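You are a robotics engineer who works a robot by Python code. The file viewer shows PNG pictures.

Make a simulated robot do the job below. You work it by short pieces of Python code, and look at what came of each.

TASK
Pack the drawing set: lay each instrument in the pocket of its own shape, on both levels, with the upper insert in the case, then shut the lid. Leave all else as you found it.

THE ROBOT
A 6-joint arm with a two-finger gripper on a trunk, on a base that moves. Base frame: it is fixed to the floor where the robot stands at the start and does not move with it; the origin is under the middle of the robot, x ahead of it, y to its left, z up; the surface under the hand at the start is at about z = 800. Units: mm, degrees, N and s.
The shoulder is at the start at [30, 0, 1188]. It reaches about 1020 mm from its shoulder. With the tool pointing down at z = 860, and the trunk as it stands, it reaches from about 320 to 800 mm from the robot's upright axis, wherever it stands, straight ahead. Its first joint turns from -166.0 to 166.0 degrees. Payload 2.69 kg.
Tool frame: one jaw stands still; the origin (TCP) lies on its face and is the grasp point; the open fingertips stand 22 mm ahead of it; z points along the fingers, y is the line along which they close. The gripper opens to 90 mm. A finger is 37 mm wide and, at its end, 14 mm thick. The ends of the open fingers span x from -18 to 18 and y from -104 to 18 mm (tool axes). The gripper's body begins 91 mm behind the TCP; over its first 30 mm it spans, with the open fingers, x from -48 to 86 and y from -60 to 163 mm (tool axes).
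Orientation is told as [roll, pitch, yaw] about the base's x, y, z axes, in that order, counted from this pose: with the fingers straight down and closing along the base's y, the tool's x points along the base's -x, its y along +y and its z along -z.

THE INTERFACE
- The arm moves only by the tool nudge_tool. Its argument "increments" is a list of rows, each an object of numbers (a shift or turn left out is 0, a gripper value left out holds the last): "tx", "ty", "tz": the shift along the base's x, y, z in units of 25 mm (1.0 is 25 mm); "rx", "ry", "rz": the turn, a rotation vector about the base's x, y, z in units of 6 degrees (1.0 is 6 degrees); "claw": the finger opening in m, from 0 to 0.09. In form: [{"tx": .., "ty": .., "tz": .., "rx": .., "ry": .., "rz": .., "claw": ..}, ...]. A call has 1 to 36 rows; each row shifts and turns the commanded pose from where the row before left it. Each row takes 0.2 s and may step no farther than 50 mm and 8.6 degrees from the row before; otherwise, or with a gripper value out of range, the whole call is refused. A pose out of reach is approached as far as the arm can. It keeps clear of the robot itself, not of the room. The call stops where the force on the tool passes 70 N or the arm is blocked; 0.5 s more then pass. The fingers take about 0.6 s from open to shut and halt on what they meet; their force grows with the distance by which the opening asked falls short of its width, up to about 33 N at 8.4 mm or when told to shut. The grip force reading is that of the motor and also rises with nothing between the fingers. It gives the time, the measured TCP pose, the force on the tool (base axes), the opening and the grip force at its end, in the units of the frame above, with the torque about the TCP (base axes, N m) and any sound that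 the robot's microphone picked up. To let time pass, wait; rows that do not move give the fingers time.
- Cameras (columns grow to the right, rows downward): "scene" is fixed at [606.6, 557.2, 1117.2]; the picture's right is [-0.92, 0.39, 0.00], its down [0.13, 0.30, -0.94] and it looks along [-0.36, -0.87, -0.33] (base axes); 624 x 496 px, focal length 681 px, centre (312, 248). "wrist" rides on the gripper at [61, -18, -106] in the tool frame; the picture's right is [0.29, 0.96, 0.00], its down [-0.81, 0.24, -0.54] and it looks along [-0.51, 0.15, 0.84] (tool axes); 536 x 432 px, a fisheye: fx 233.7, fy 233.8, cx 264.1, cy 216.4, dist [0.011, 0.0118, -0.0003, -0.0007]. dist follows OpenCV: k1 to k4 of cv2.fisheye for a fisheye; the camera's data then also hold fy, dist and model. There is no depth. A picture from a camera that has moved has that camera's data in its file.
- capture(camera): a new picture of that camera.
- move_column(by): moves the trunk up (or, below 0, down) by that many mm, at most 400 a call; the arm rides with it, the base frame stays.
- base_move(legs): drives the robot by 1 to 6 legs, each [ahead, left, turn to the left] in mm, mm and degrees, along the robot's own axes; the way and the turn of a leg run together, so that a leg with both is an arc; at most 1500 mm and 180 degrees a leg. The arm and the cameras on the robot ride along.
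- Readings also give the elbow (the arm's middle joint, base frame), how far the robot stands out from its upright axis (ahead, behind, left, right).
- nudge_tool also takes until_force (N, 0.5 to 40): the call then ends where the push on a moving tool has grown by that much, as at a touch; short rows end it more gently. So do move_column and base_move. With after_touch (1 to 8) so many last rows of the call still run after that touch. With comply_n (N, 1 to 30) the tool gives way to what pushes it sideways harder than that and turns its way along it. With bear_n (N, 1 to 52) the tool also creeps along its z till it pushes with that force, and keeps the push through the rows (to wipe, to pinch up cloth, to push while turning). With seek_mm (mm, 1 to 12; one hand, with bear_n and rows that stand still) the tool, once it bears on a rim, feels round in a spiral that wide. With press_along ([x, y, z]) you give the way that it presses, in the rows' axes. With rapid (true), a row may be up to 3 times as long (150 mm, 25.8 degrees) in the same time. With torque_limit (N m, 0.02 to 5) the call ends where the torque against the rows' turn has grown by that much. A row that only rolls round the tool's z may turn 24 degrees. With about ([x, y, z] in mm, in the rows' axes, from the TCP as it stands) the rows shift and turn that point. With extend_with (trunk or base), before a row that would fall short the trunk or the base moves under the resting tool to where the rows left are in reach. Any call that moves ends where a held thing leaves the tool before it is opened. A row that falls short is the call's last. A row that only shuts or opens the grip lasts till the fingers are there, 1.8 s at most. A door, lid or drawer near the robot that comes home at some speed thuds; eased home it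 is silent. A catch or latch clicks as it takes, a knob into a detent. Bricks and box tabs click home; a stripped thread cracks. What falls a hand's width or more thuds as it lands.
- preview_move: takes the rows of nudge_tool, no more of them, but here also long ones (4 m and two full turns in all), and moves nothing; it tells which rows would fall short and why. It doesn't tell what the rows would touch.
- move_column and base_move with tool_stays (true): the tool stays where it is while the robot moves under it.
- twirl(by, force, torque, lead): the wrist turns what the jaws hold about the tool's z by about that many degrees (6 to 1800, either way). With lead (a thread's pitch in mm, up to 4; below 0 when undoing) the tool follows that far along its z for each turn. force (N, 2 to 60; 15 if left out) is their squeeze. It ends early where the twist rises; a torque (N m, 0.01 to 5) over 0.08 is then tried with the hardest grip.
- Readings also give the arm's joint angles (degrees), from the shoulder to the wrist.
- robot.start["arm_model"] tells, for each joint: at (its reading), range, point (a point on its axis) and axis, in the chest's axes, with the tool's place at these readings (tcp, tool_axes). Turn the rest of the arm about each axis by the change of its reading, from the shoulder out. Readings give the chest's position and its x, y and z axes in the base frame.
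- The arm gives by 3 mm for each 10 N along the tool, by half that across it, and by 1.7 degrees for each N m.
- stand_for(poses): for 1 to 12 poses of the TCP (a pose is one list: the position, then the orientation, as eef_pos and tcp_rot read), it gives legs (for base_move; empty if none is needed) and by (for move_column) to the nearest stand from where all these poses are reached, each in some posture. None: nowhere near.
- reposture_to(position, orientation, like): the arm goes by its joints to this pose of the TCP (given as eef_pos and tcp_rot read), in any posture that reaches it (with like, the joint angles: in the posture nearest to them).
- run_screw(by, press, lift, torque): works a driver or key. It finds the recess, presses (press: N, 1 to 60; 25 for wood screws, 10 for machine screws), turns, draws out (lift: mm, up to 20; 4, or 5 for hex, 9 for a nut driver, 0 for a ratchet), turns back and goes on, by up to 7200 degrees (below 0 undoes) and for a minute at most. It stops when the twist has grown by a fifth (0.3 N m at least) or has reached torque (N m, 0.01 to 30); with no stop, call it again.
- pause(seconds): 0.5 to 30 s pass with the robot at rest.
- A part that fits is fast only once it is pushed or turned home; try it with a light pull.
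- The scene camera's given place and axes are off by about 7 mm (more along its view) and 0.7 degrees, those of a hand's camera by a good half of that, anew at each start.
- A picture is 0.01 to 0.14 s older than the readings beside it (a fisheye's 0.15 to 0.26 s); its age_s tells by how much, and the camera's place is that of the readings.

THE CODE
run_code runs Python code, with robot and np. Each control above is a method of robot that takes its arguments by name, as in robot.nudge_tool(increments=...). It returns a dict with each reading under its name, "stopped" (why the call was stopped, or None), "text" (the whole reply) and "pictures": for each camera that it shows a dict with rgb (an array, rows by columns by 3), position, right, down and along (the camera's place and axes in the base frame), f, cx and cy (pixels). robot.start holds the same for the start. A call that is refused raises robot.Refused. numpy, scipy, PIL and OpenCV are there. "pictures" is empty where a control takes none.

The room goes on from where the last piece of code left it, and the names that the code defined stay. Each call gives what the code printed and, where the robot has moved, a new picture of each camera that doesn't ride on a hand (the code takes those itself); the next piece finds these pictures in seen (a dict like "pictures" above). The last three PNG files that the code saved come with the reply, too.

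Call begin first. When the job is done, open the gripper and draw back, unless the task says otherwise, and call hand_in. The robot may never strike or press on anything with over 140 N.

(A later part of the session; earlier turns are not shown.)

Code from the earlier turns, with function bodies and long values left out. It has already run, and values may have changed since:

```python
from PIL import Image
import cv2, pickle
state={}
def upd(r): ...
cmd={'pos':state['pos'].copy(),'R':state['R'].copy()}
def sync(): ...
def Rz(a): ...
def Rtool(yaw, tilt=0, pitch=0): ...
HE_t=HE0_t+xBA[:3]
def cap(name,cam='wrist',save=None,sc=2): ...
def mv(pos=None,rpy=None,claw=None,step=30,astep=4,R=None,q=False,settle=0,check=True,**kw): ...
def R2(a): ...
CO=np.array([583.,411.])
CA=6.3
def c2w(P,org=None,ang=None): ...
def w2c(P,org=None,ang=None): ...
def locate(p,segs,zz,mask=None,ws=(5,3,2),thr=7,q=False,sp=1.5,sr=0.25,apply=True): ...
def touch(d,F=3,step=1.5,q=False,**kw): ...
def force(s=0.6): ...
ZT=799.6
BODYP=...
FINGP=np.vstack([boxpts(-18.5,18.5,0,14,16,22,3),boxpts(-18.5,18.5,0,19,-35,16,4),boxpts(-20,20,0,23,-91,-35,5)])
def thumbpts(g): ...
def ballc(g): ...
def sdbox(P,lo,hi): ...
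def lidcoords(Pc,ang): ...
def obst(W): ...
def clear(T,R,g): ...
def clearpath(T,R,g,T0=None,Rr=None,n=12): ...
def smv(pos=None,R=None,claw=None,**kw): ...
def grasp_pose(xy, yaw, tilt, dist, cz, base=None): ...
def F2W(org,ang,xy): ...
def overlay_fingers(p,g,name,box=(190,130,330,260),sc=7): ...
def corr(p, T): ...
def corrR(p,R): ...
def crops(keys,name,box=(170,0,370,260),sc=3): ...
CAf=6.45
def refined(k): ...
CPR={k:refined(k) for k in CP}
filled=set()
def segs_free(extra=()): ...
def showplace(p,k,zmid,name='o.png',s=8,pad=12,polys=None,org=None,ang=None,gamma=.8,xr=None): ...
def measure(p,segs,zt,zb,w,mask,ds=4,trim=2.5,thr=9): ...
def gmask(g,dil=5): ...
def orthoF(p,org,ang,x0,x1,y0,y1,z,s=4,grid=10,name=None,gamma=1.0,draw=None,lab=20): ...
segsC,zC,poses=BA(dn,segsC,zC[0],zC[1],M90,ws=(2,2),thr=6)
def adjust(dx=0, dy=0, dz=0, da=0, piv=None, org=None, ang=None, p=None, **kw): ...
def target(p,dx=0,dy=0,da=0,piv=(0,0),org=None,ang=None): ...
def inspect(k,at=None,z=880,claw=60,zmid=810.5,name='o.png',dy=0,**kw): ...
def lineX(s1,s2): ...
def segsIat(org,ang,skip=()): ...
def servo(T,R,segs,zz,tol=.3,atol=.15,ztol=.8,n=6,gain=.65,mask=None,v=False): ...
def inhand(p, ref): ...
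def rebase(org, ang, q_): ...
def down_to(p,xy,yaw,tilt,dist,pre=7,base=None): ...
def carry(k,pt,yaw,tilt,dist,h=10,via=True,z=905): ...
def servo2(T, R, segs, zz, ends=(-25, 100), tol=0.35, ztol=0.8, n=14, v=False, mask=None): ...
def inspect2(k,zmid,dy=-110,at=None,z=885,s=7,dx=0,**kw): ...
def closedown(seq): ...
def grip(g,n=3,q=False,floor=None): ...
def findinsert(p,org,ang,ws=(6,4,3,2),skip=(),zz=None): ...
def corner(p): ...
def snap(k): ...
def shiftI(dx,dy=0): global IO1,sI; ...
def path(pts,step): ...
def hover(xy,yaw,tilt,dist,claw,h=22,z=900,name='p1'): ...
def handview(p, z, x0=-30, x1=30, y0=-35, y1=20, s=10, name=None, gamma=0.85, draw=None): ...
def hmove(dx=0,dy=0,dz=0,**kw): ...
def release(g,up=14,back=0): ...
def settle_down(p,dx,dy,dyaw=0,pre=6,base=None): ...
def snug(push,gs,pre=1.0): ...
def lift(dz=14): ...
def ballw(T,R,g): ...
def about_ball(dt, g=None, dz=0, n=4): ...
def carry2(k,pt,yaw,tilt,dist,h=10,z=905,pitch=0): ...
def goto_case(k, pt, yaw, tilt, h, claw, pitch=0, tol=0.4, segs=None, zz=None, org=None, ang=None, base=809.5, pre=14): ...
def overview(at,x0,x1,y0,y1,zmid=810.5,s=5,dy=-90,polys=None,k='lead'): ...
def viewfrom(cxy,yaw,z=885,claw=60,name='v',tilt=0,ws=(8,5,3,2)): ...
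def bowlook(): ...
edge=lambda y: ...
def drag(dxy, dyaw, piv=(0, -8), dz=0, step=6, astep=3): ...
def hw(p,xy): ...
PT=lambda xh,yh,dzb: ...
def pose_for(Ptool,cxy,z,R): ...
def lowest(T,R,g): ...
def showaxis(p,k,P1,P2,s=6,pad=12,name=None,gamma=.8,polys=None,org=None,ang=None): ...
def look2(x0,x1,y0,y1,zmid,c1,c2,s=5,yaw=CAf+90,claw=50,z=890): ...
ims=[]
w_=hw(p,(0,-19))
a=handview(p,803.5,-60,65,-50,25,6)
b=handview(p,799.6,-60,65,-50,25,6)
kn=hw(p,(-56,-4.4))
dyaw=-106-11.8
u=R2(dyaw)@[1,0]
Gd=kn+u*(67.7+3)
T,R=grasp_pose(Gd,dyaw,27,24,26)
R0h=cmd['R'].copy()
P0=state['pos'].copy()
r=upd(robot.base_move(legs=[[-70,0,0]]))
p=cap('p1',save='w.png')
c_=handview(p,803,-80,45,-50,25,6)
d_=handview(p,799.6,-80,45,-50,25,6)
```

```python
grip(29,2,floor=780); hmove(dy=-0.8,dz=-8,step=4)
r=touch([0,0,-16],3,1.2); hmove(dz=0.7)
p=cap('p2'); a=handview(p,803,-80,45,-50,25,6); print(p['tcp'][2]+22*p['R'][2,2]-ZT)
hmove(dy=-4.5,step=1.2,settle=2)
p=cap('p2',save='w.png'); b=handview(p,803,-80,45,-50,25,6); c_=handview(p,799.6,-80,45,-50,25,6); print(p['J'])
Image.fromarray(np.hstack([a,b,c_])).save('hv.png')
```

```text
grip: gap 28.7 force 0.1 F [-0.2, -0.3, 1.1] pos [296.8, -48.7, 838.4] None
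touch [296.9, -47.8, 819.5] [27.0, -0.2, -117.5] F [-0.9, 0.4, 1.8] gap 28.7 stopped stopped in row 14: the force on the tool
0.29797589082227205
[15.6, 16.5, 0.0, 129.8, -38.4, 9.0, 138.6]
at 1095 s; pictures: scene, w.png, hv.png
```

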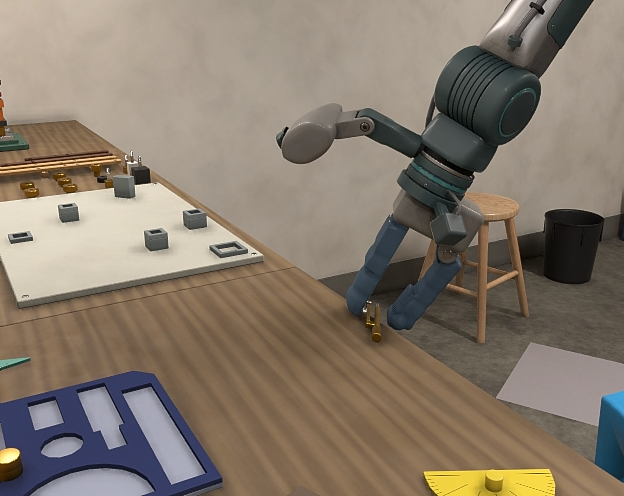

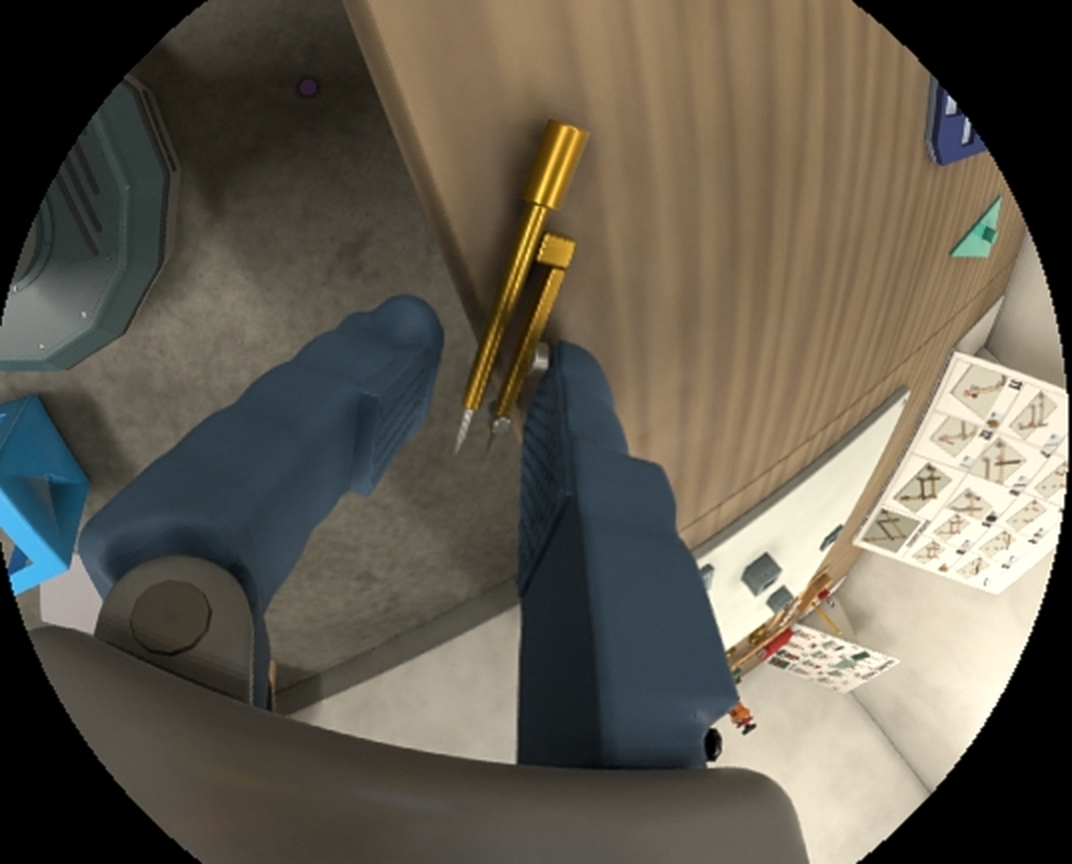

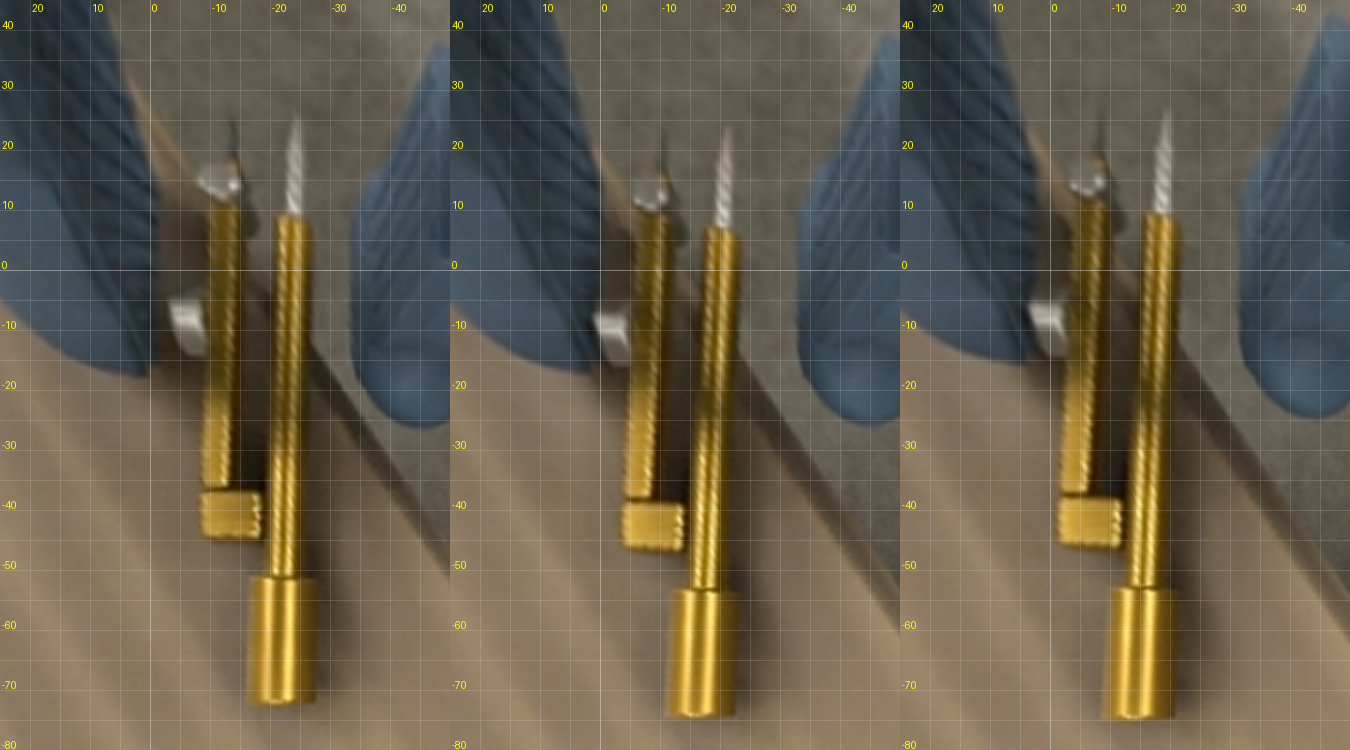

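```python
drag(R2(-117.6)@[-2.5,0],-2,piv=(-11,-4),step=1.5); hmove(dy=-1.5,step=1)
p=cap('p2'); a=handview(p,803,-80,35,-45,15,6)
grip(23,2); grip(18.5,2) ; p=cap('p2b'); b=handview(p,803,-80,35,-45,15,6)
grip(12,2); p=cap('p3',save='w.png'); c_=handview(p,803,-80,35,-45,15,6); print(p['tcp'])
Image.fromarray(np.hstack([a,b,c_])).save('hv.png')
```

```text
drag [293.0, -43.9, 820.2] [27.2, -0.2, -119.8] F [-0.4, 0.1, -0.4] J [-45.0, 9.9, 148.1]
grip: gap 22.6 force 0.1 F [0.2, -1.1, -1.2] pos [291.7, -43.9, 820.1] None
grip: gap 19.3 force 1.5 F [-0.3, -1.2, -0.3] pos [291.7, -44.0, 820.9] None
grip: gap 17.1 force 20.0 F [-0.4, 0.0, 0.2] pos [291.6, -44.1, 820.6] None
[291.6 -44.1 820.6]
at 1099 s; pictures: scene, w.png, hv.png
```

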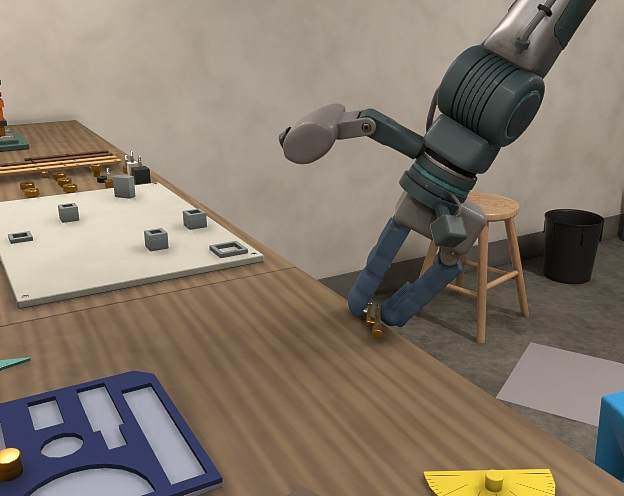

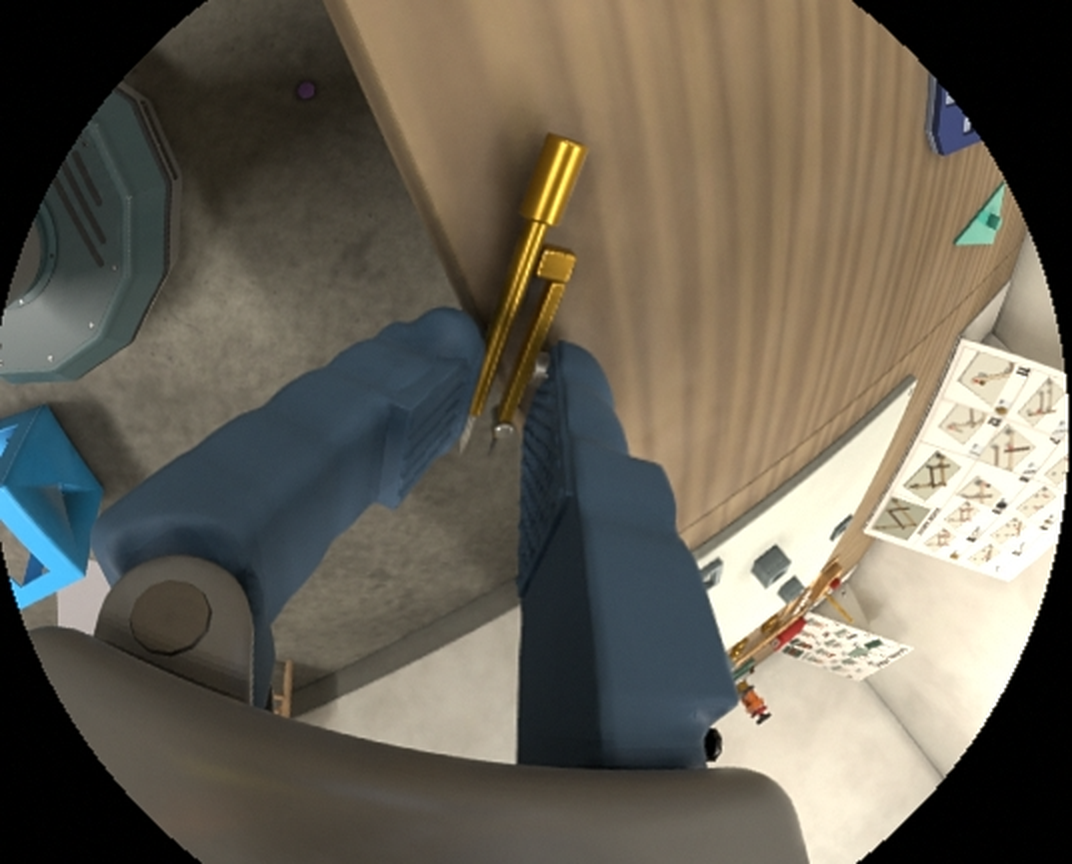

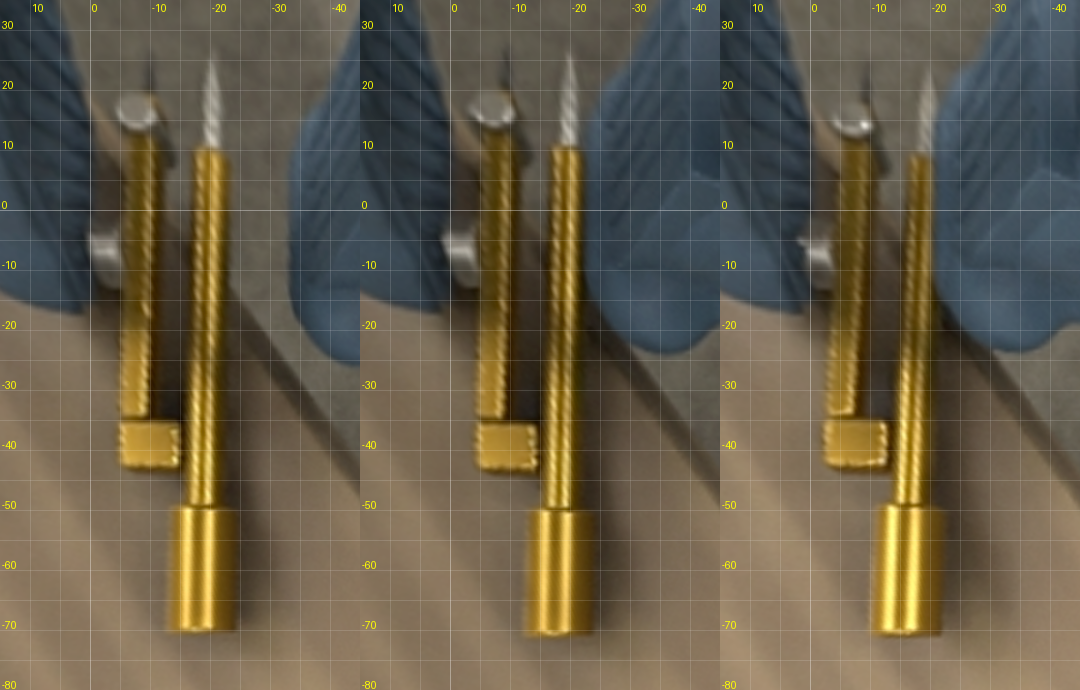

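```python
force(1.5); p=cap('p4'); a=handview(p,p['tcp'][2]-17,-80,35,-45,15,6); print(state['r']['finger_gap'],state['r']['grasp_force'])
hmove(dz=9,step=2); hmove(dy=30,dz=2,step=4); force(1.5)
p=cap('p4',save='w.png'); b=handview(p,p['tcp'][2]-17,-80,35,-45,15,6); print(state['r']['finger_gap'],state['r']['grasp_force'],p['J'])
Image.fromarray(np.hstack([a,b])).save('hv.png')
```

```text
17.1 19.8
17.1 20.2 [15.6, 18.3, 0.0, 124.7, -32.6, 12.2, 134.6]
at 1106 s; pictures: scene, w.png, hv.png
```

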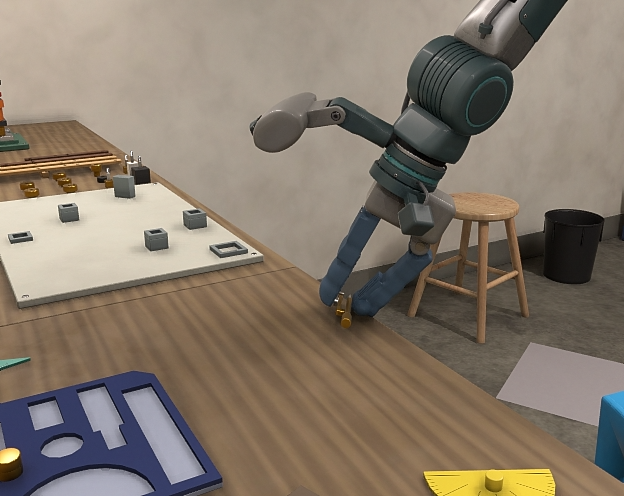

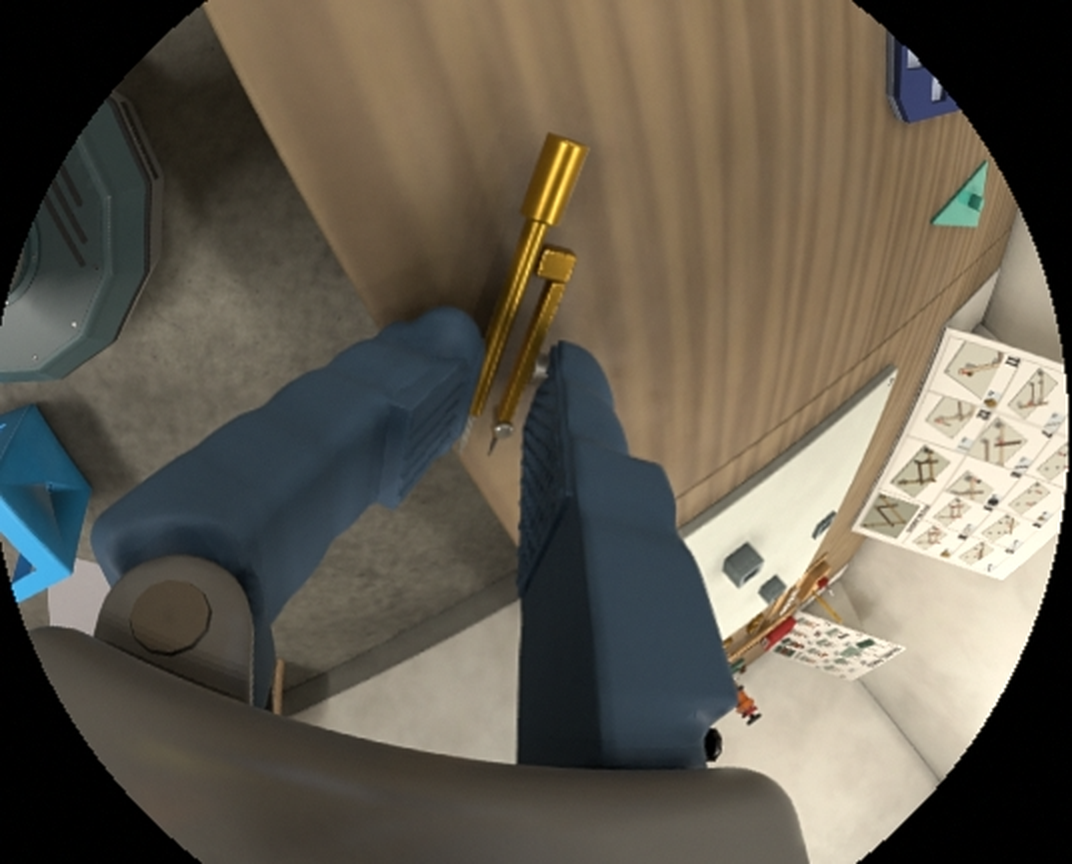

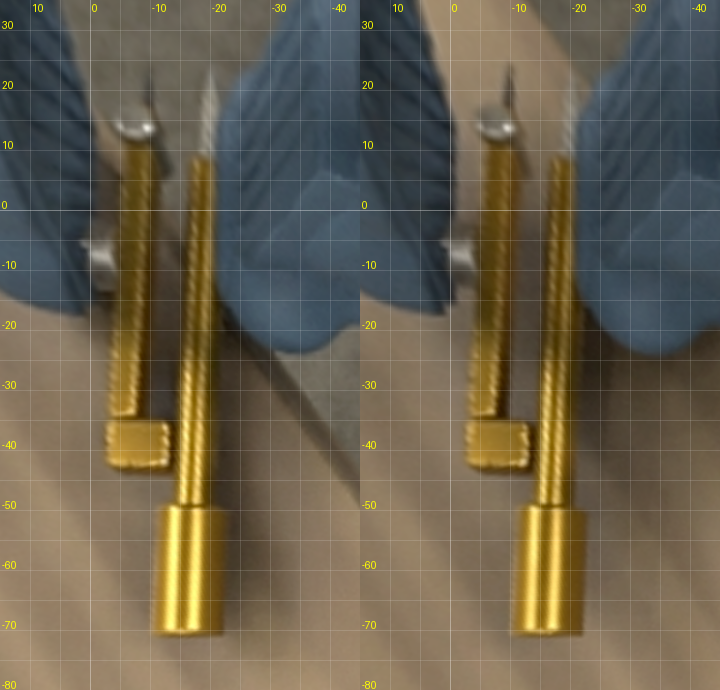

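```python
hmove(dy=40,dz=25,step=6)
mv([370,-40,880],R=Rtool(-100,24),q=True,step=12,astep=2.5)
r=upd(robot.base_move(legs=[[110,0,0]])); sync(); print(r['robot x, y, heading'],r['stopped'],r['finger_gap'])
for pos,yw in (([480,20,885],-20),([480,80,890],60),([480,150,895],130),([530,280,895],CAf+180)):
    mv(pos,R=Rtool(yw,24),step=12,astep=3)
p=cap('p4',save='w.png')
R27=Rtool(0,27); PT27=lambda xh,yh,dzb: R27.T@(22*R27[:,2]*[1,1,0]+[xh,yh,-dzb])
```

```text
[-102.3, 113.2, 0.3] None 17.1
t 1117.2 pos [481.8, 19.5, 884.1] rot [24.3, -0.2, -20.0] err [ 1.8 -0.5 -0.9] [ 0.2 -0.3  0. ] F [-0.5, 1.0, 0.3] gap 17.1 grip 19.5 J [29.1, 57.5, -15.9] stopped None 
t 1123.1 pos [482.6, 78.0, 889.1] rot [23.9, 0.3, 60.0] err [ 2.6 -2.  -0.9] [-0.3  0.1  0. ] F [-0.1, -0.5, -0.6] gap 17.1 grip 19.3 J [8.9, 86.3, -69.3] stopped None 
t 1128.4 pos [482.6, 147.2, 892.6] rot [24.1, 0.0, 130.0] err [ 2.6 -2.8 -2.4] [-0.1  0.1  0. ] F [-0.1, -0.2, 0.3] gap 17.1 grip 19.5 J [-12.2, 84.9, -117.6] stopped None 
t 1133.3 pos [532.4, 277.2, 892.9] rot [24.0, -0.3, -173.8] err [ 2.4 -2.8 -2.1] [-0.   0.3 -0.2] F [-0.3, -0.3, 0.0] gap 17.1 grip 18.6 J [-23.7, 74.4, -154.2] stopped None
at 1133 s; pictures: scene, w.png
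```

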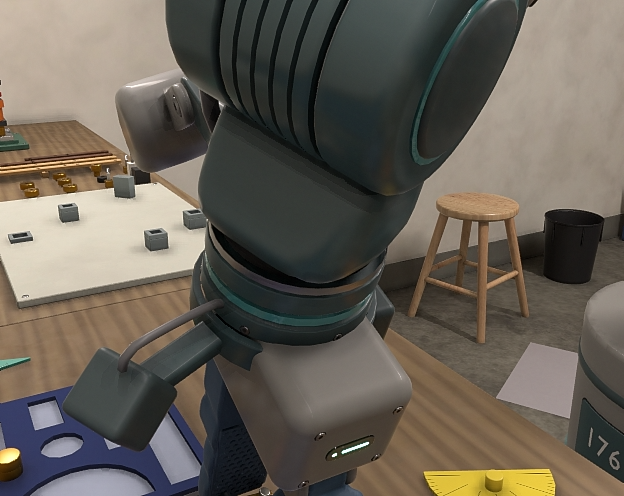

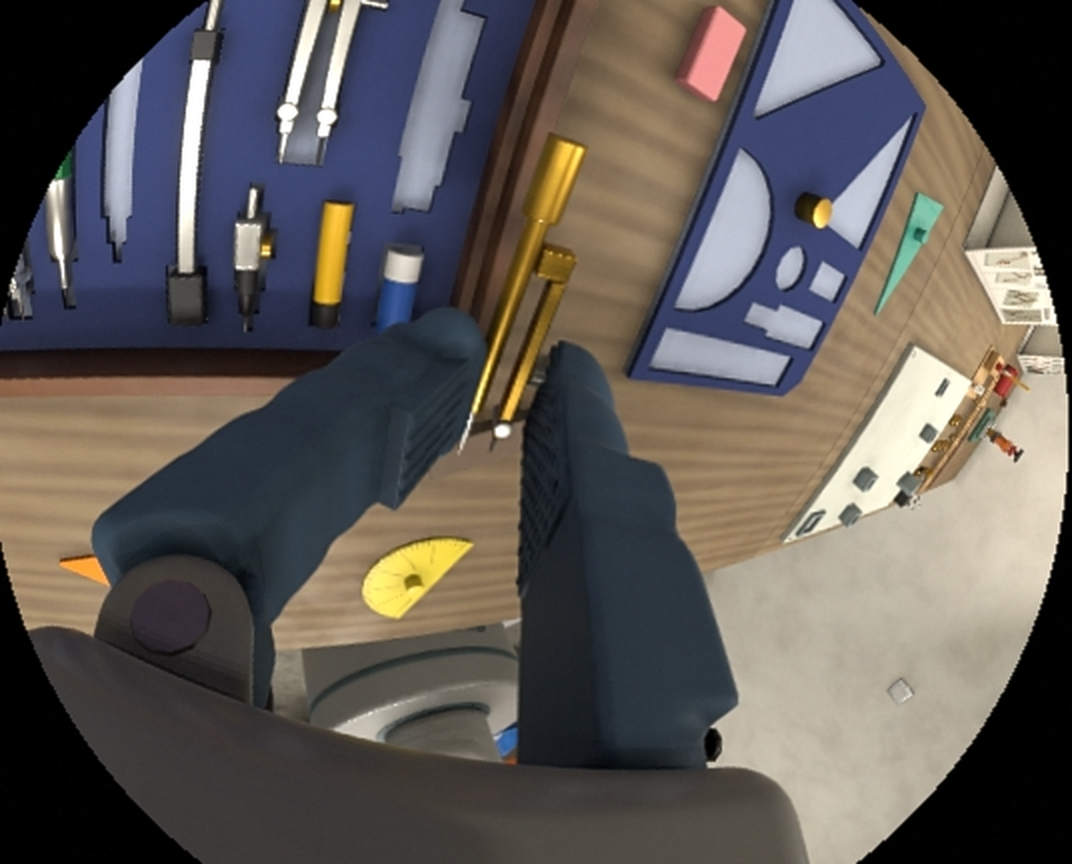

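```python
PK=PT27(-70.2,-18.5,11.7); PE=PT27(10.6,-17.9,19.0); print(PK,PE)
for tl in (20,23,26):
  for pt_ in (-5,):
    R=Rtool(CAf+180,tl,pt_); d=R@(PK-PE); R=Rz(CAf-np.degrees(np.arctan2(d[1],d[0])))@R
    T=pose_for(PK,(67.5,-95.8-0.8),830,R); T[2]+=809.5+1.2-min(lowest(T,R,19))
    b_,f_=clear(T,R,21)
    print(tl,pt_,T.round(1),np.round(lowest(T,R,17),1),'K,E heights',((T+R@PK)[2]-810.5).round(1),((T+R@PE)[2]-810.5).round(1),{k:round(float(v),1) for k,v in b_.items() if v<25},{k:round(float(v),1) for k,v in f_.items() if v<9})
```

```text
[ 70.2        -12.89612261   6.56031431] [-10.6        -15.67564934  13.33705624]
20 -5 [593.3 304.6 836.6] [814.4 811.6] K,E heights 9.4 9.2 {'lid': 24.3} {'right': -1.6}
23 -5 [593.2 305.5 837.9] [816.1 811.7] K,E heights 10.2 10.0 {'lid': 23.7} {'right': -1.0}
26 -5 [593.1 306.4 839.1] [817.8 811.8] K,E heights 11.0 10.7 {'lid': 23.1} {'right': 0.5}
at 1133 s; pictures: none, as the robot has not moved
```

```python
m0=gmask(17.1); print(m0.dtype,m0.shape,m0.mean(),m0[350,100],m0[100,150])
R=Rtool(CAf+180,24,-5); d=R@(PK-PE); R=Rz(CAf-np.degrees(np.arctan2(d[1],d[0])))@R
T=pose_for(PK,(67.5,-95.8-0.5),830,R); T[2]+=809.5+1.2-min(lowest(T,R,19))
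mk=np.zeros(m0.shape,np.uint8); cv2.fillPoly(mk,[np.array([[270,60],[300,66],[292,125],[280,190],[255,232],[224,232],[235,170],[256,100]])],1)
MD=(m0&(mk==0)) if m0[100,150] else (m0|(mk>0))
smv(T+[0,0,50],R,q=True,step=12); mv(T+[0,2,28],settle=2,step=8)
p=cap('q0',save='w.png'); sg=segs_free([]); locate(p,sg,zC,thr=5,ws=(5,3,2),sp=2,sr=.3,mask=MD)
a=orthoF(p,CO,CA,-90,90,-135,20,809.5,4,draw=list(CPR.values()),gamma=.8,lab=10)
Image.fromarray(a).save('o.png')
```

```text
bool (432, 536) 0.4521835268103925 True False
t 1136.1 pos [594.5, 304.9, 864.8] rot [23.9, -5.2, -173.7] err [ 1.4 -3.2 -1.5] [ 0.1  0.2 -0. ] F [0.3, 0.6, 0.2] gap 17.1 grip 18.2 J [-21.4, 88.5, -161.0] stopped None 
loc n 122 inl 119 med 0.1 dv [-0.01 -0.02 -0.61 -0.21  0.11 -0.32] sd [0.25 0.34 0.39] TCP [594.49 304.88 864.19]
at 1136 s; pictures: scene, w.png, o.png
```

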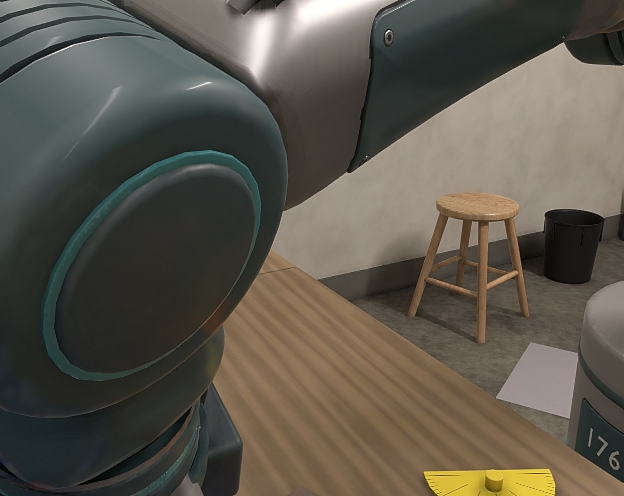

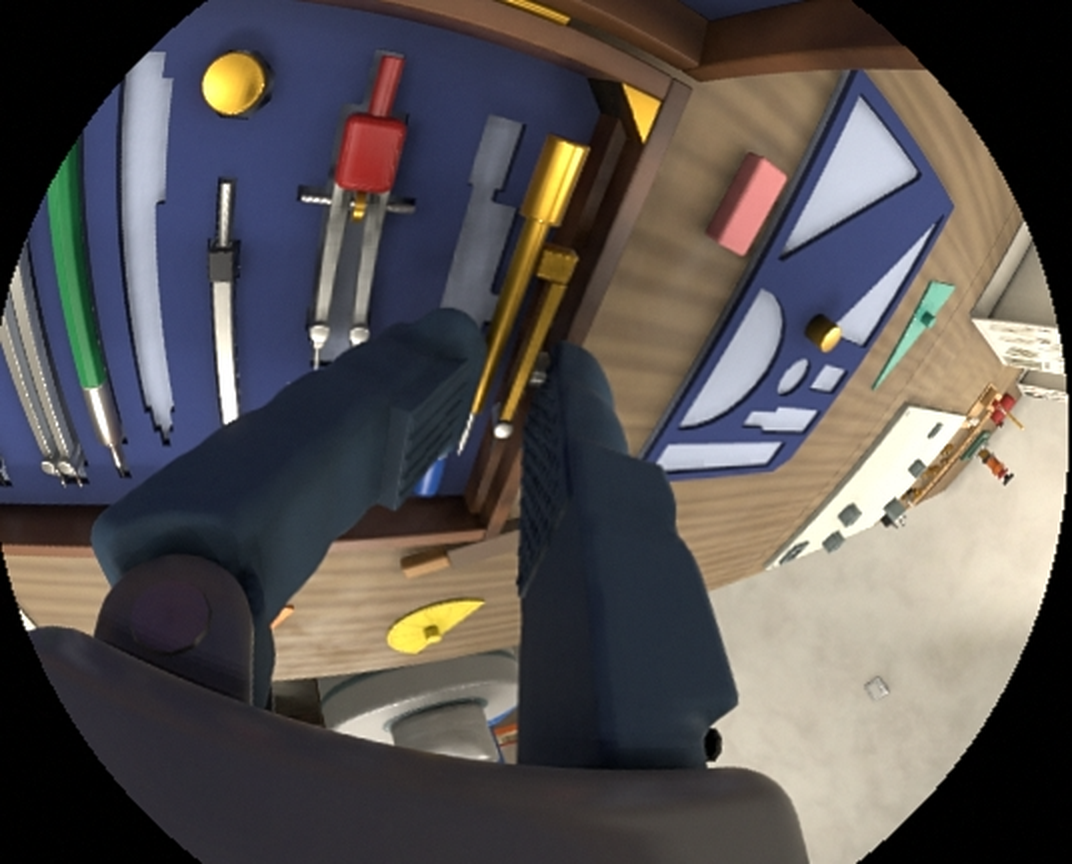

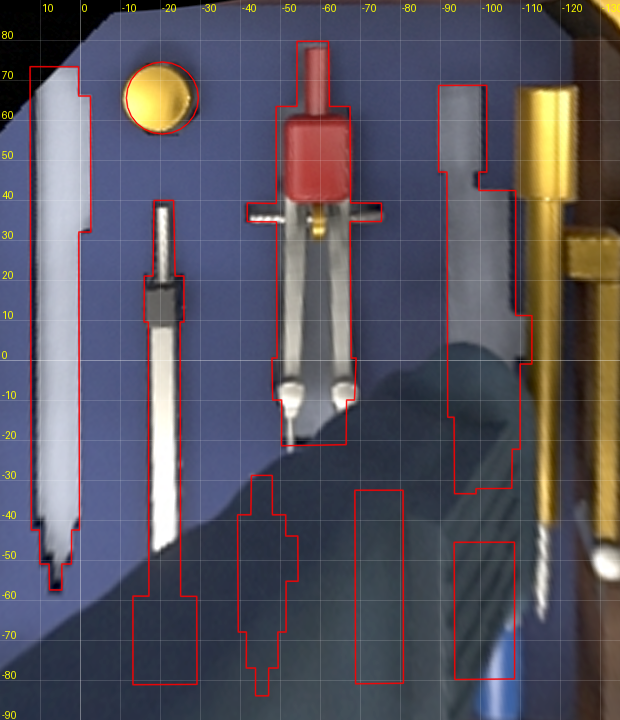

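```python
def nearbox(T,R,g,lo,hi):
    W=thumbpts(g)@R.T+T; Pc=np.c_[w2c(W),W[:,2]]; d=sdbox(Pc,lo,hi); i=d.argmin(); return round(float(d[i]),1),Pc[i].round(1)
for g in (17,21):
    print(g,nearbox(T,R,g,[-8.5,-68.3,805],[-1.5,-61,817]),nearbox(T,R,g,[-21,-66.8,805],[40,-50,814.5]))
mv(corr(p,T+[0,0.5,10]),R=corrR(p,R),q=True,step=6,settle=2)
p=servo2(T+[0,0,10],R,sg,zC,ends=(-20,70),tol=.45,n=5,mask=MD)
showaxis(p,'drop',PK,PE,name='o.png',s=8,pad=14); Image.fromarray(p['rgb']).resize((1072,864),Image.BICUBIC).save('w.png')
```

```text
17 (0.4, array([ -3.3, -68.2, 817.4])) (1.9, array([ 15.6, -68.2, 815.8]))
21 (-1.3, array([ -3.4, -64.8, 815.7])) (-0.5, array([ 15.5, -64.8, 814. ]))
  servo 3 worst 0.26 [-0.22  0.22  0.13] [-0.25 -0.09 -0.05] F [0.0, -0.1, -1.5]
ends [ 67.7 -96.4] 830.8 [-13.5 -96.7] 830.7
at 1140 s; pictures: scene, o.png, w.png
```

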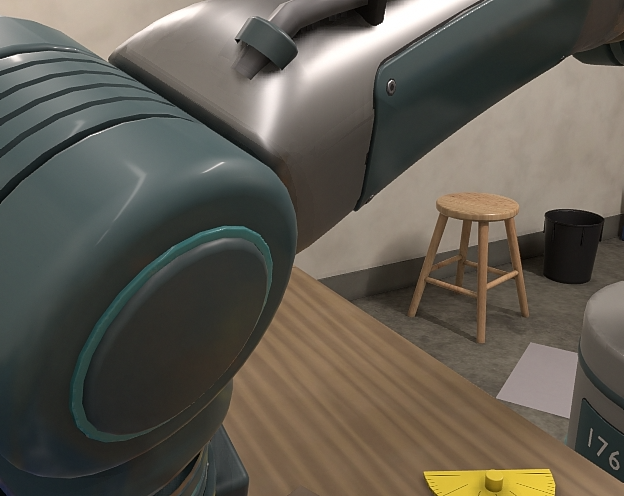

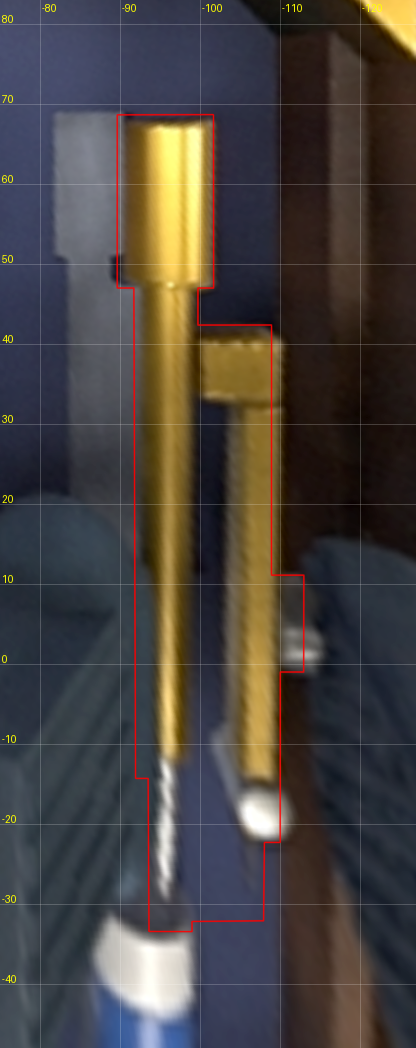

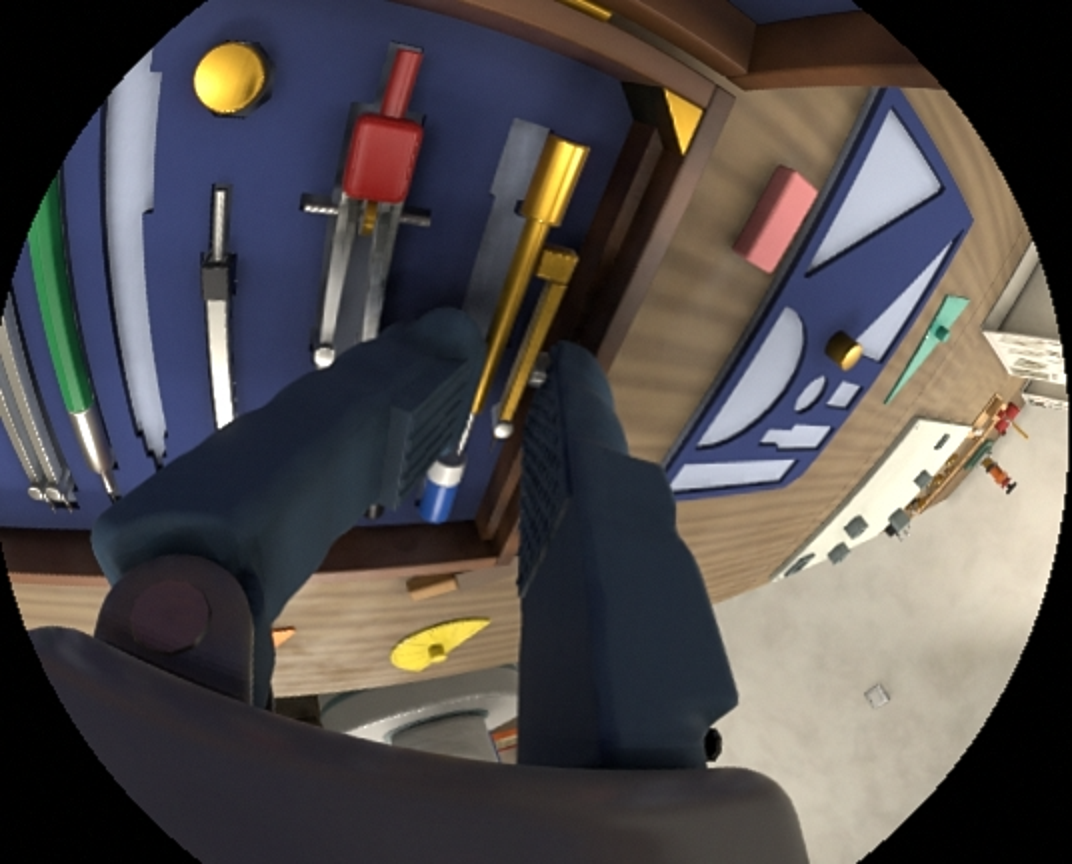

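```python
r=touch([0,0,-7],3,1.5)
T2=T+np.r_[R2(CA)@[0.3,0.1],2.5]
p=servo2(T2,R,sg,zC,ends=(-20,70),tol=.4,n=7,mask=MD); print(force())
a=showaxis(p,'drop',PK,PE,s=7,pad=14)
grip(21,2,floor=790); p=cap('q5',save='w.png'); locate(p,sg,zC,thr=5,mask=MD)
b=showplace(p,'drop',810.5,s=7,pad=14,name=None)
Image.fromarray(np.hstack([a,b])).save('o.png')
```

```text
touch [594.1, 305.4, 845.4] [23.7, -5.1, -173.2] F [0.1, 2.1, 0.0] gap 17.1 stopped stopped in row 5: the force on the tool 
  servo 2 worst 0.38 [ 0.12  0.4  -0.13] [-0.24 -0.18 -0.  ] F [-0.8, 0.8, 1.1]
(array([-0.6,  1. , -0.2]), array([0.  , 0.03, 0.  ]))
ends [ 67.6 -96.5] 823.5 [-13.5 -96.7] 823.4
grip: gap 20.7 force 0.1 F [0.1, 0.8, 0.6] pos [595.6, 307.1, 841.8] None
loc n 71 inl 69 med 0.09 dv [-2.06 -0.94 -2.81  0.1   0.07 -0.34] sd [0.26 0.22 0.47] TCP [593.54 306.16 838.99]
at 1144 s; pictures: scene, w.png, o.png
```

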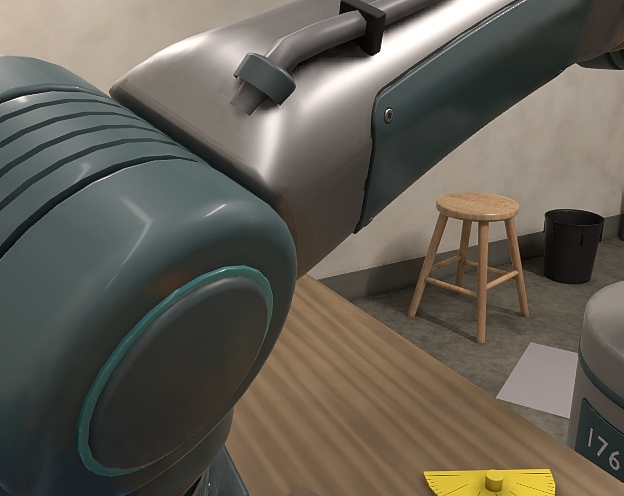

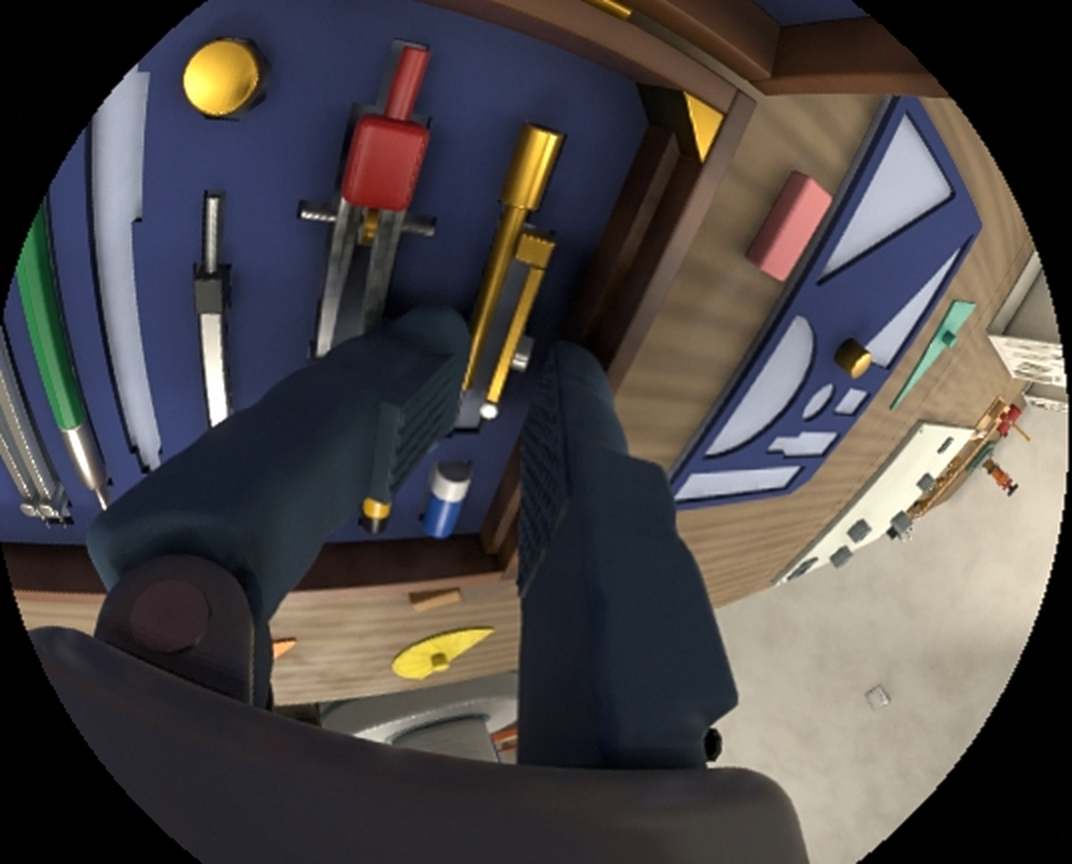

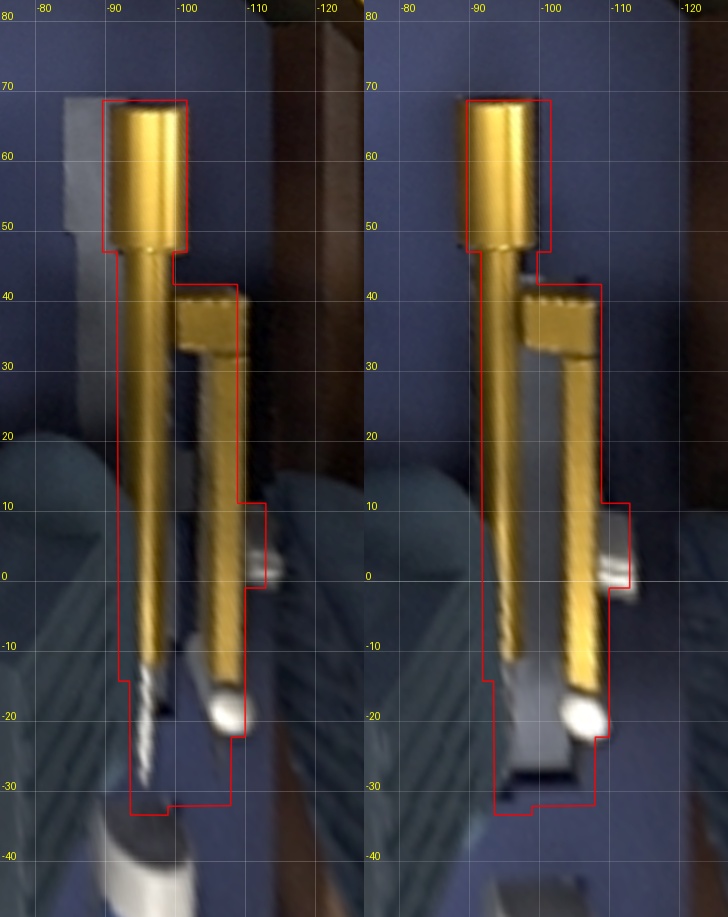

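```python
hmove(dz=14,dy=-2,step=4,settle=0); mv(cmd['pos']+[-25,0,40],q=True)
mv([560,320,900],R=Rtool(CAf+120,0),q=True)
def viewfrom(cxy,yaw,z=885,claw=60,name='v',tilt=0,ws=(4,3,2),keep=()):
    R=Rtool(yaw,tilt); cc=R@HE_t; xy=c2w(cxy)
    T=np.array([xy[0]-cc[0],xy[1]-cc[1],z]); smv(T,R,claw=claw,settle=2,q=True)
    p=cap(name); locate(p,segs_free([]),zC,thr=5,ws=ws,sp=1.5,sr=.3); return p
filled.add('drop')
look2(-45,80,-125,-40,810.5,(15,-100),(15,-170),s=6,z=885,claw=55)
```

```text
loc n 68 inl 67 med 0.07 dv [-0.87  0.18 -0.92 -0.1   0.91 -0.08] sd [1.01 0.87 1.54] TCP [585.43 371.18 884.68]
loc n 86 inl 85 med 0.08 dv [-1.82 -0.56 -0.29 -0.08  0.15 -0.24] sd [1.08 1.17 1.26] TCP [590.28 300.54 884.61]
[  19.5 -102.5] 179.5
[  15.  -173.7] 179.5
at 1153 s; pictures: scene, o.png
```

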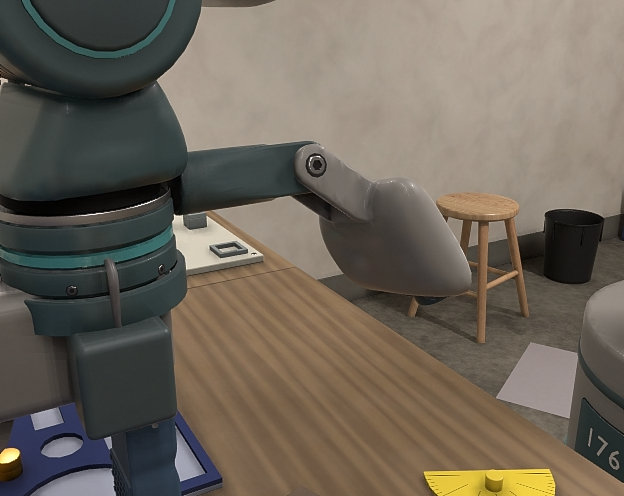

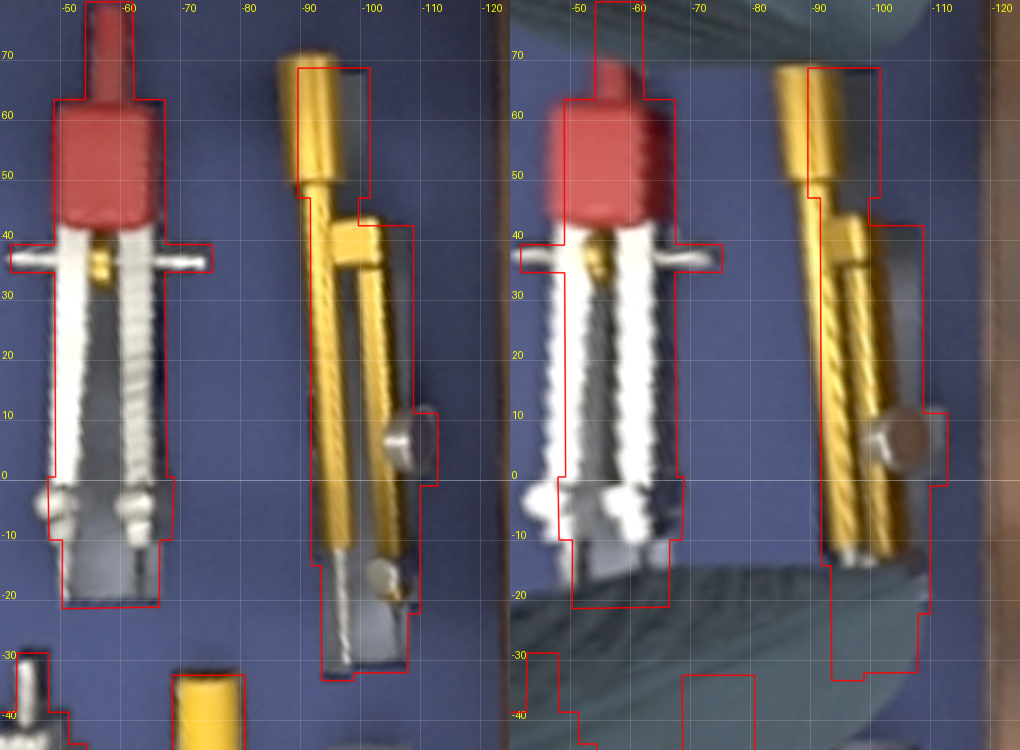

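```python
filled.discard('drop')
def fnear(T,R,lo,hi):
    W=FINGP@R.T+T; Pc=np.c_[w2c(W),W[:,2]]; d=sdbox(Pc,lo,hi); return round(float(d.min()),1)
for dy_ in (0,-10,-16,-22):
  for pt_ in (0,-6,-12):
    R=Rtool(CAf+dy_,10,pt_); T=pose_for(np.array([-12,0,20.]),(69.2,-85.5),814.5,R)
    b_,f_=clear(T,R,0)
    print(dy_,pt_,np.round(np.array(lowest(T,R,0))-809.5,1),{k:round(float(v),1) for k,v in b_.items() if v<25},{k:round(float(v),1) for k,v in f_.items() if v<9},'bow head',fnear(T,R,[40,-66.8,805],[62.5,-50,817]),'screw',fnear(T,R,[35,-74.5,805],[39,-50,813.5]))
print(BODYP.min(0),BODYP.max(0))
```

```text
0 0 [ 3.  12.7] {'lid': 12.8} {'back': 8.3} bow head 4.6 screw 0.9
0 -6 [-0.1  9.9] {'lid': 23.8} {'right': 8.4} bow head 2.1 screw -0.2
0 -12 [-3.3  7.1] {} {'right': 6.3, 'table': 6.6} bow head 0.7 screw -0.4
-10 0 [ 3.  12.7] {'lid': 10.5} {} bow head -0.4 screw 1.4
-10 -6 [-0.1  9.9] {'lid': 24.8} {} bow head -0.4 screw 1.2
-10 -12 [-3.3  7.1] {} {'table': 6.6} bow head -1.4 screw 0.8
-16 0 [ 3.  12.7] {'lid': -3.0} {} bow head -2.0 screw 1.9
-16 -6 [-0.1  9.9] {'lid': 11.0} {} bow head -3.2 screw 1.8
-16 -12 [-3.3  7.1] {'lid': 24.7} {'table': 6.6} bow head -3.1 screw 1.3
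-22 0 [ 3.  12.7] {'lid': -10.9} {'back': 7.6} bow head -2.6 screw 2.0
-22 -6 [-0.1  9.9] {'lid': -2.4} {'back': 8.3} bow head -5.2 screw 1.9
-22 -12 [-3.3  7.1] {'lid': 10.9} {'table': 6.6} bow head -5.3 screw 1.5
[ -60.  -74. -300.] [ 86. 163. -88.]
at 1153 s; pictures: none, as the robot has not moved
```

```python
sg=segs_free(['drop'])
R=Rtool(CAf-10,14); Pc_=np.array([-11,0,20.]); T=pose_for(Pc_,(69.2+0.9,-86.2+2.0),815.6,R)
print(np.array(lowest(T,R,0))-809.5,clear(T,R,0)[0]['lid'])
mv([590,320,890],R=Rtool(CAf+30,7),claw=0,q=True); smv(T+[-10,0,45],R,q=True); mv(T+[0,0,24],settle=2,step=8)
p=cap('q0',save='w.png'); locate(p,sg,zC,thr=5,ws=(4,3,2),sp=1.5,sr=.3)
orthoF(p,CO,CA,-45,90,-135,20,809.5,5,draw=list(CPR.values()),gamma=.8,lab=10,name='o.png')
```

```text
[ 4.15940855 12.78958168] 12.754292562295884
t 1160.6 pos [653.7, 328.4, 859.1] rot [13.9, 0.0, -3.5] err [ 3.1 -2.5  0.1] [-0.1  0.   0. ] F [0.1, 0.9, 0.7] gap 0.1 grip 25.5 J [14.0, 74.4, 12.6] stopped None 
loc n 131 inl 128 med 0.07 dv [-2.24 -1.58 -0.45 -0.38  0.12 -0.34] sd [1.09 1.12 1.48] TCP [651.46 326.82 858.65]
at 1161 s; pictures: scene, w.png, o.png
```

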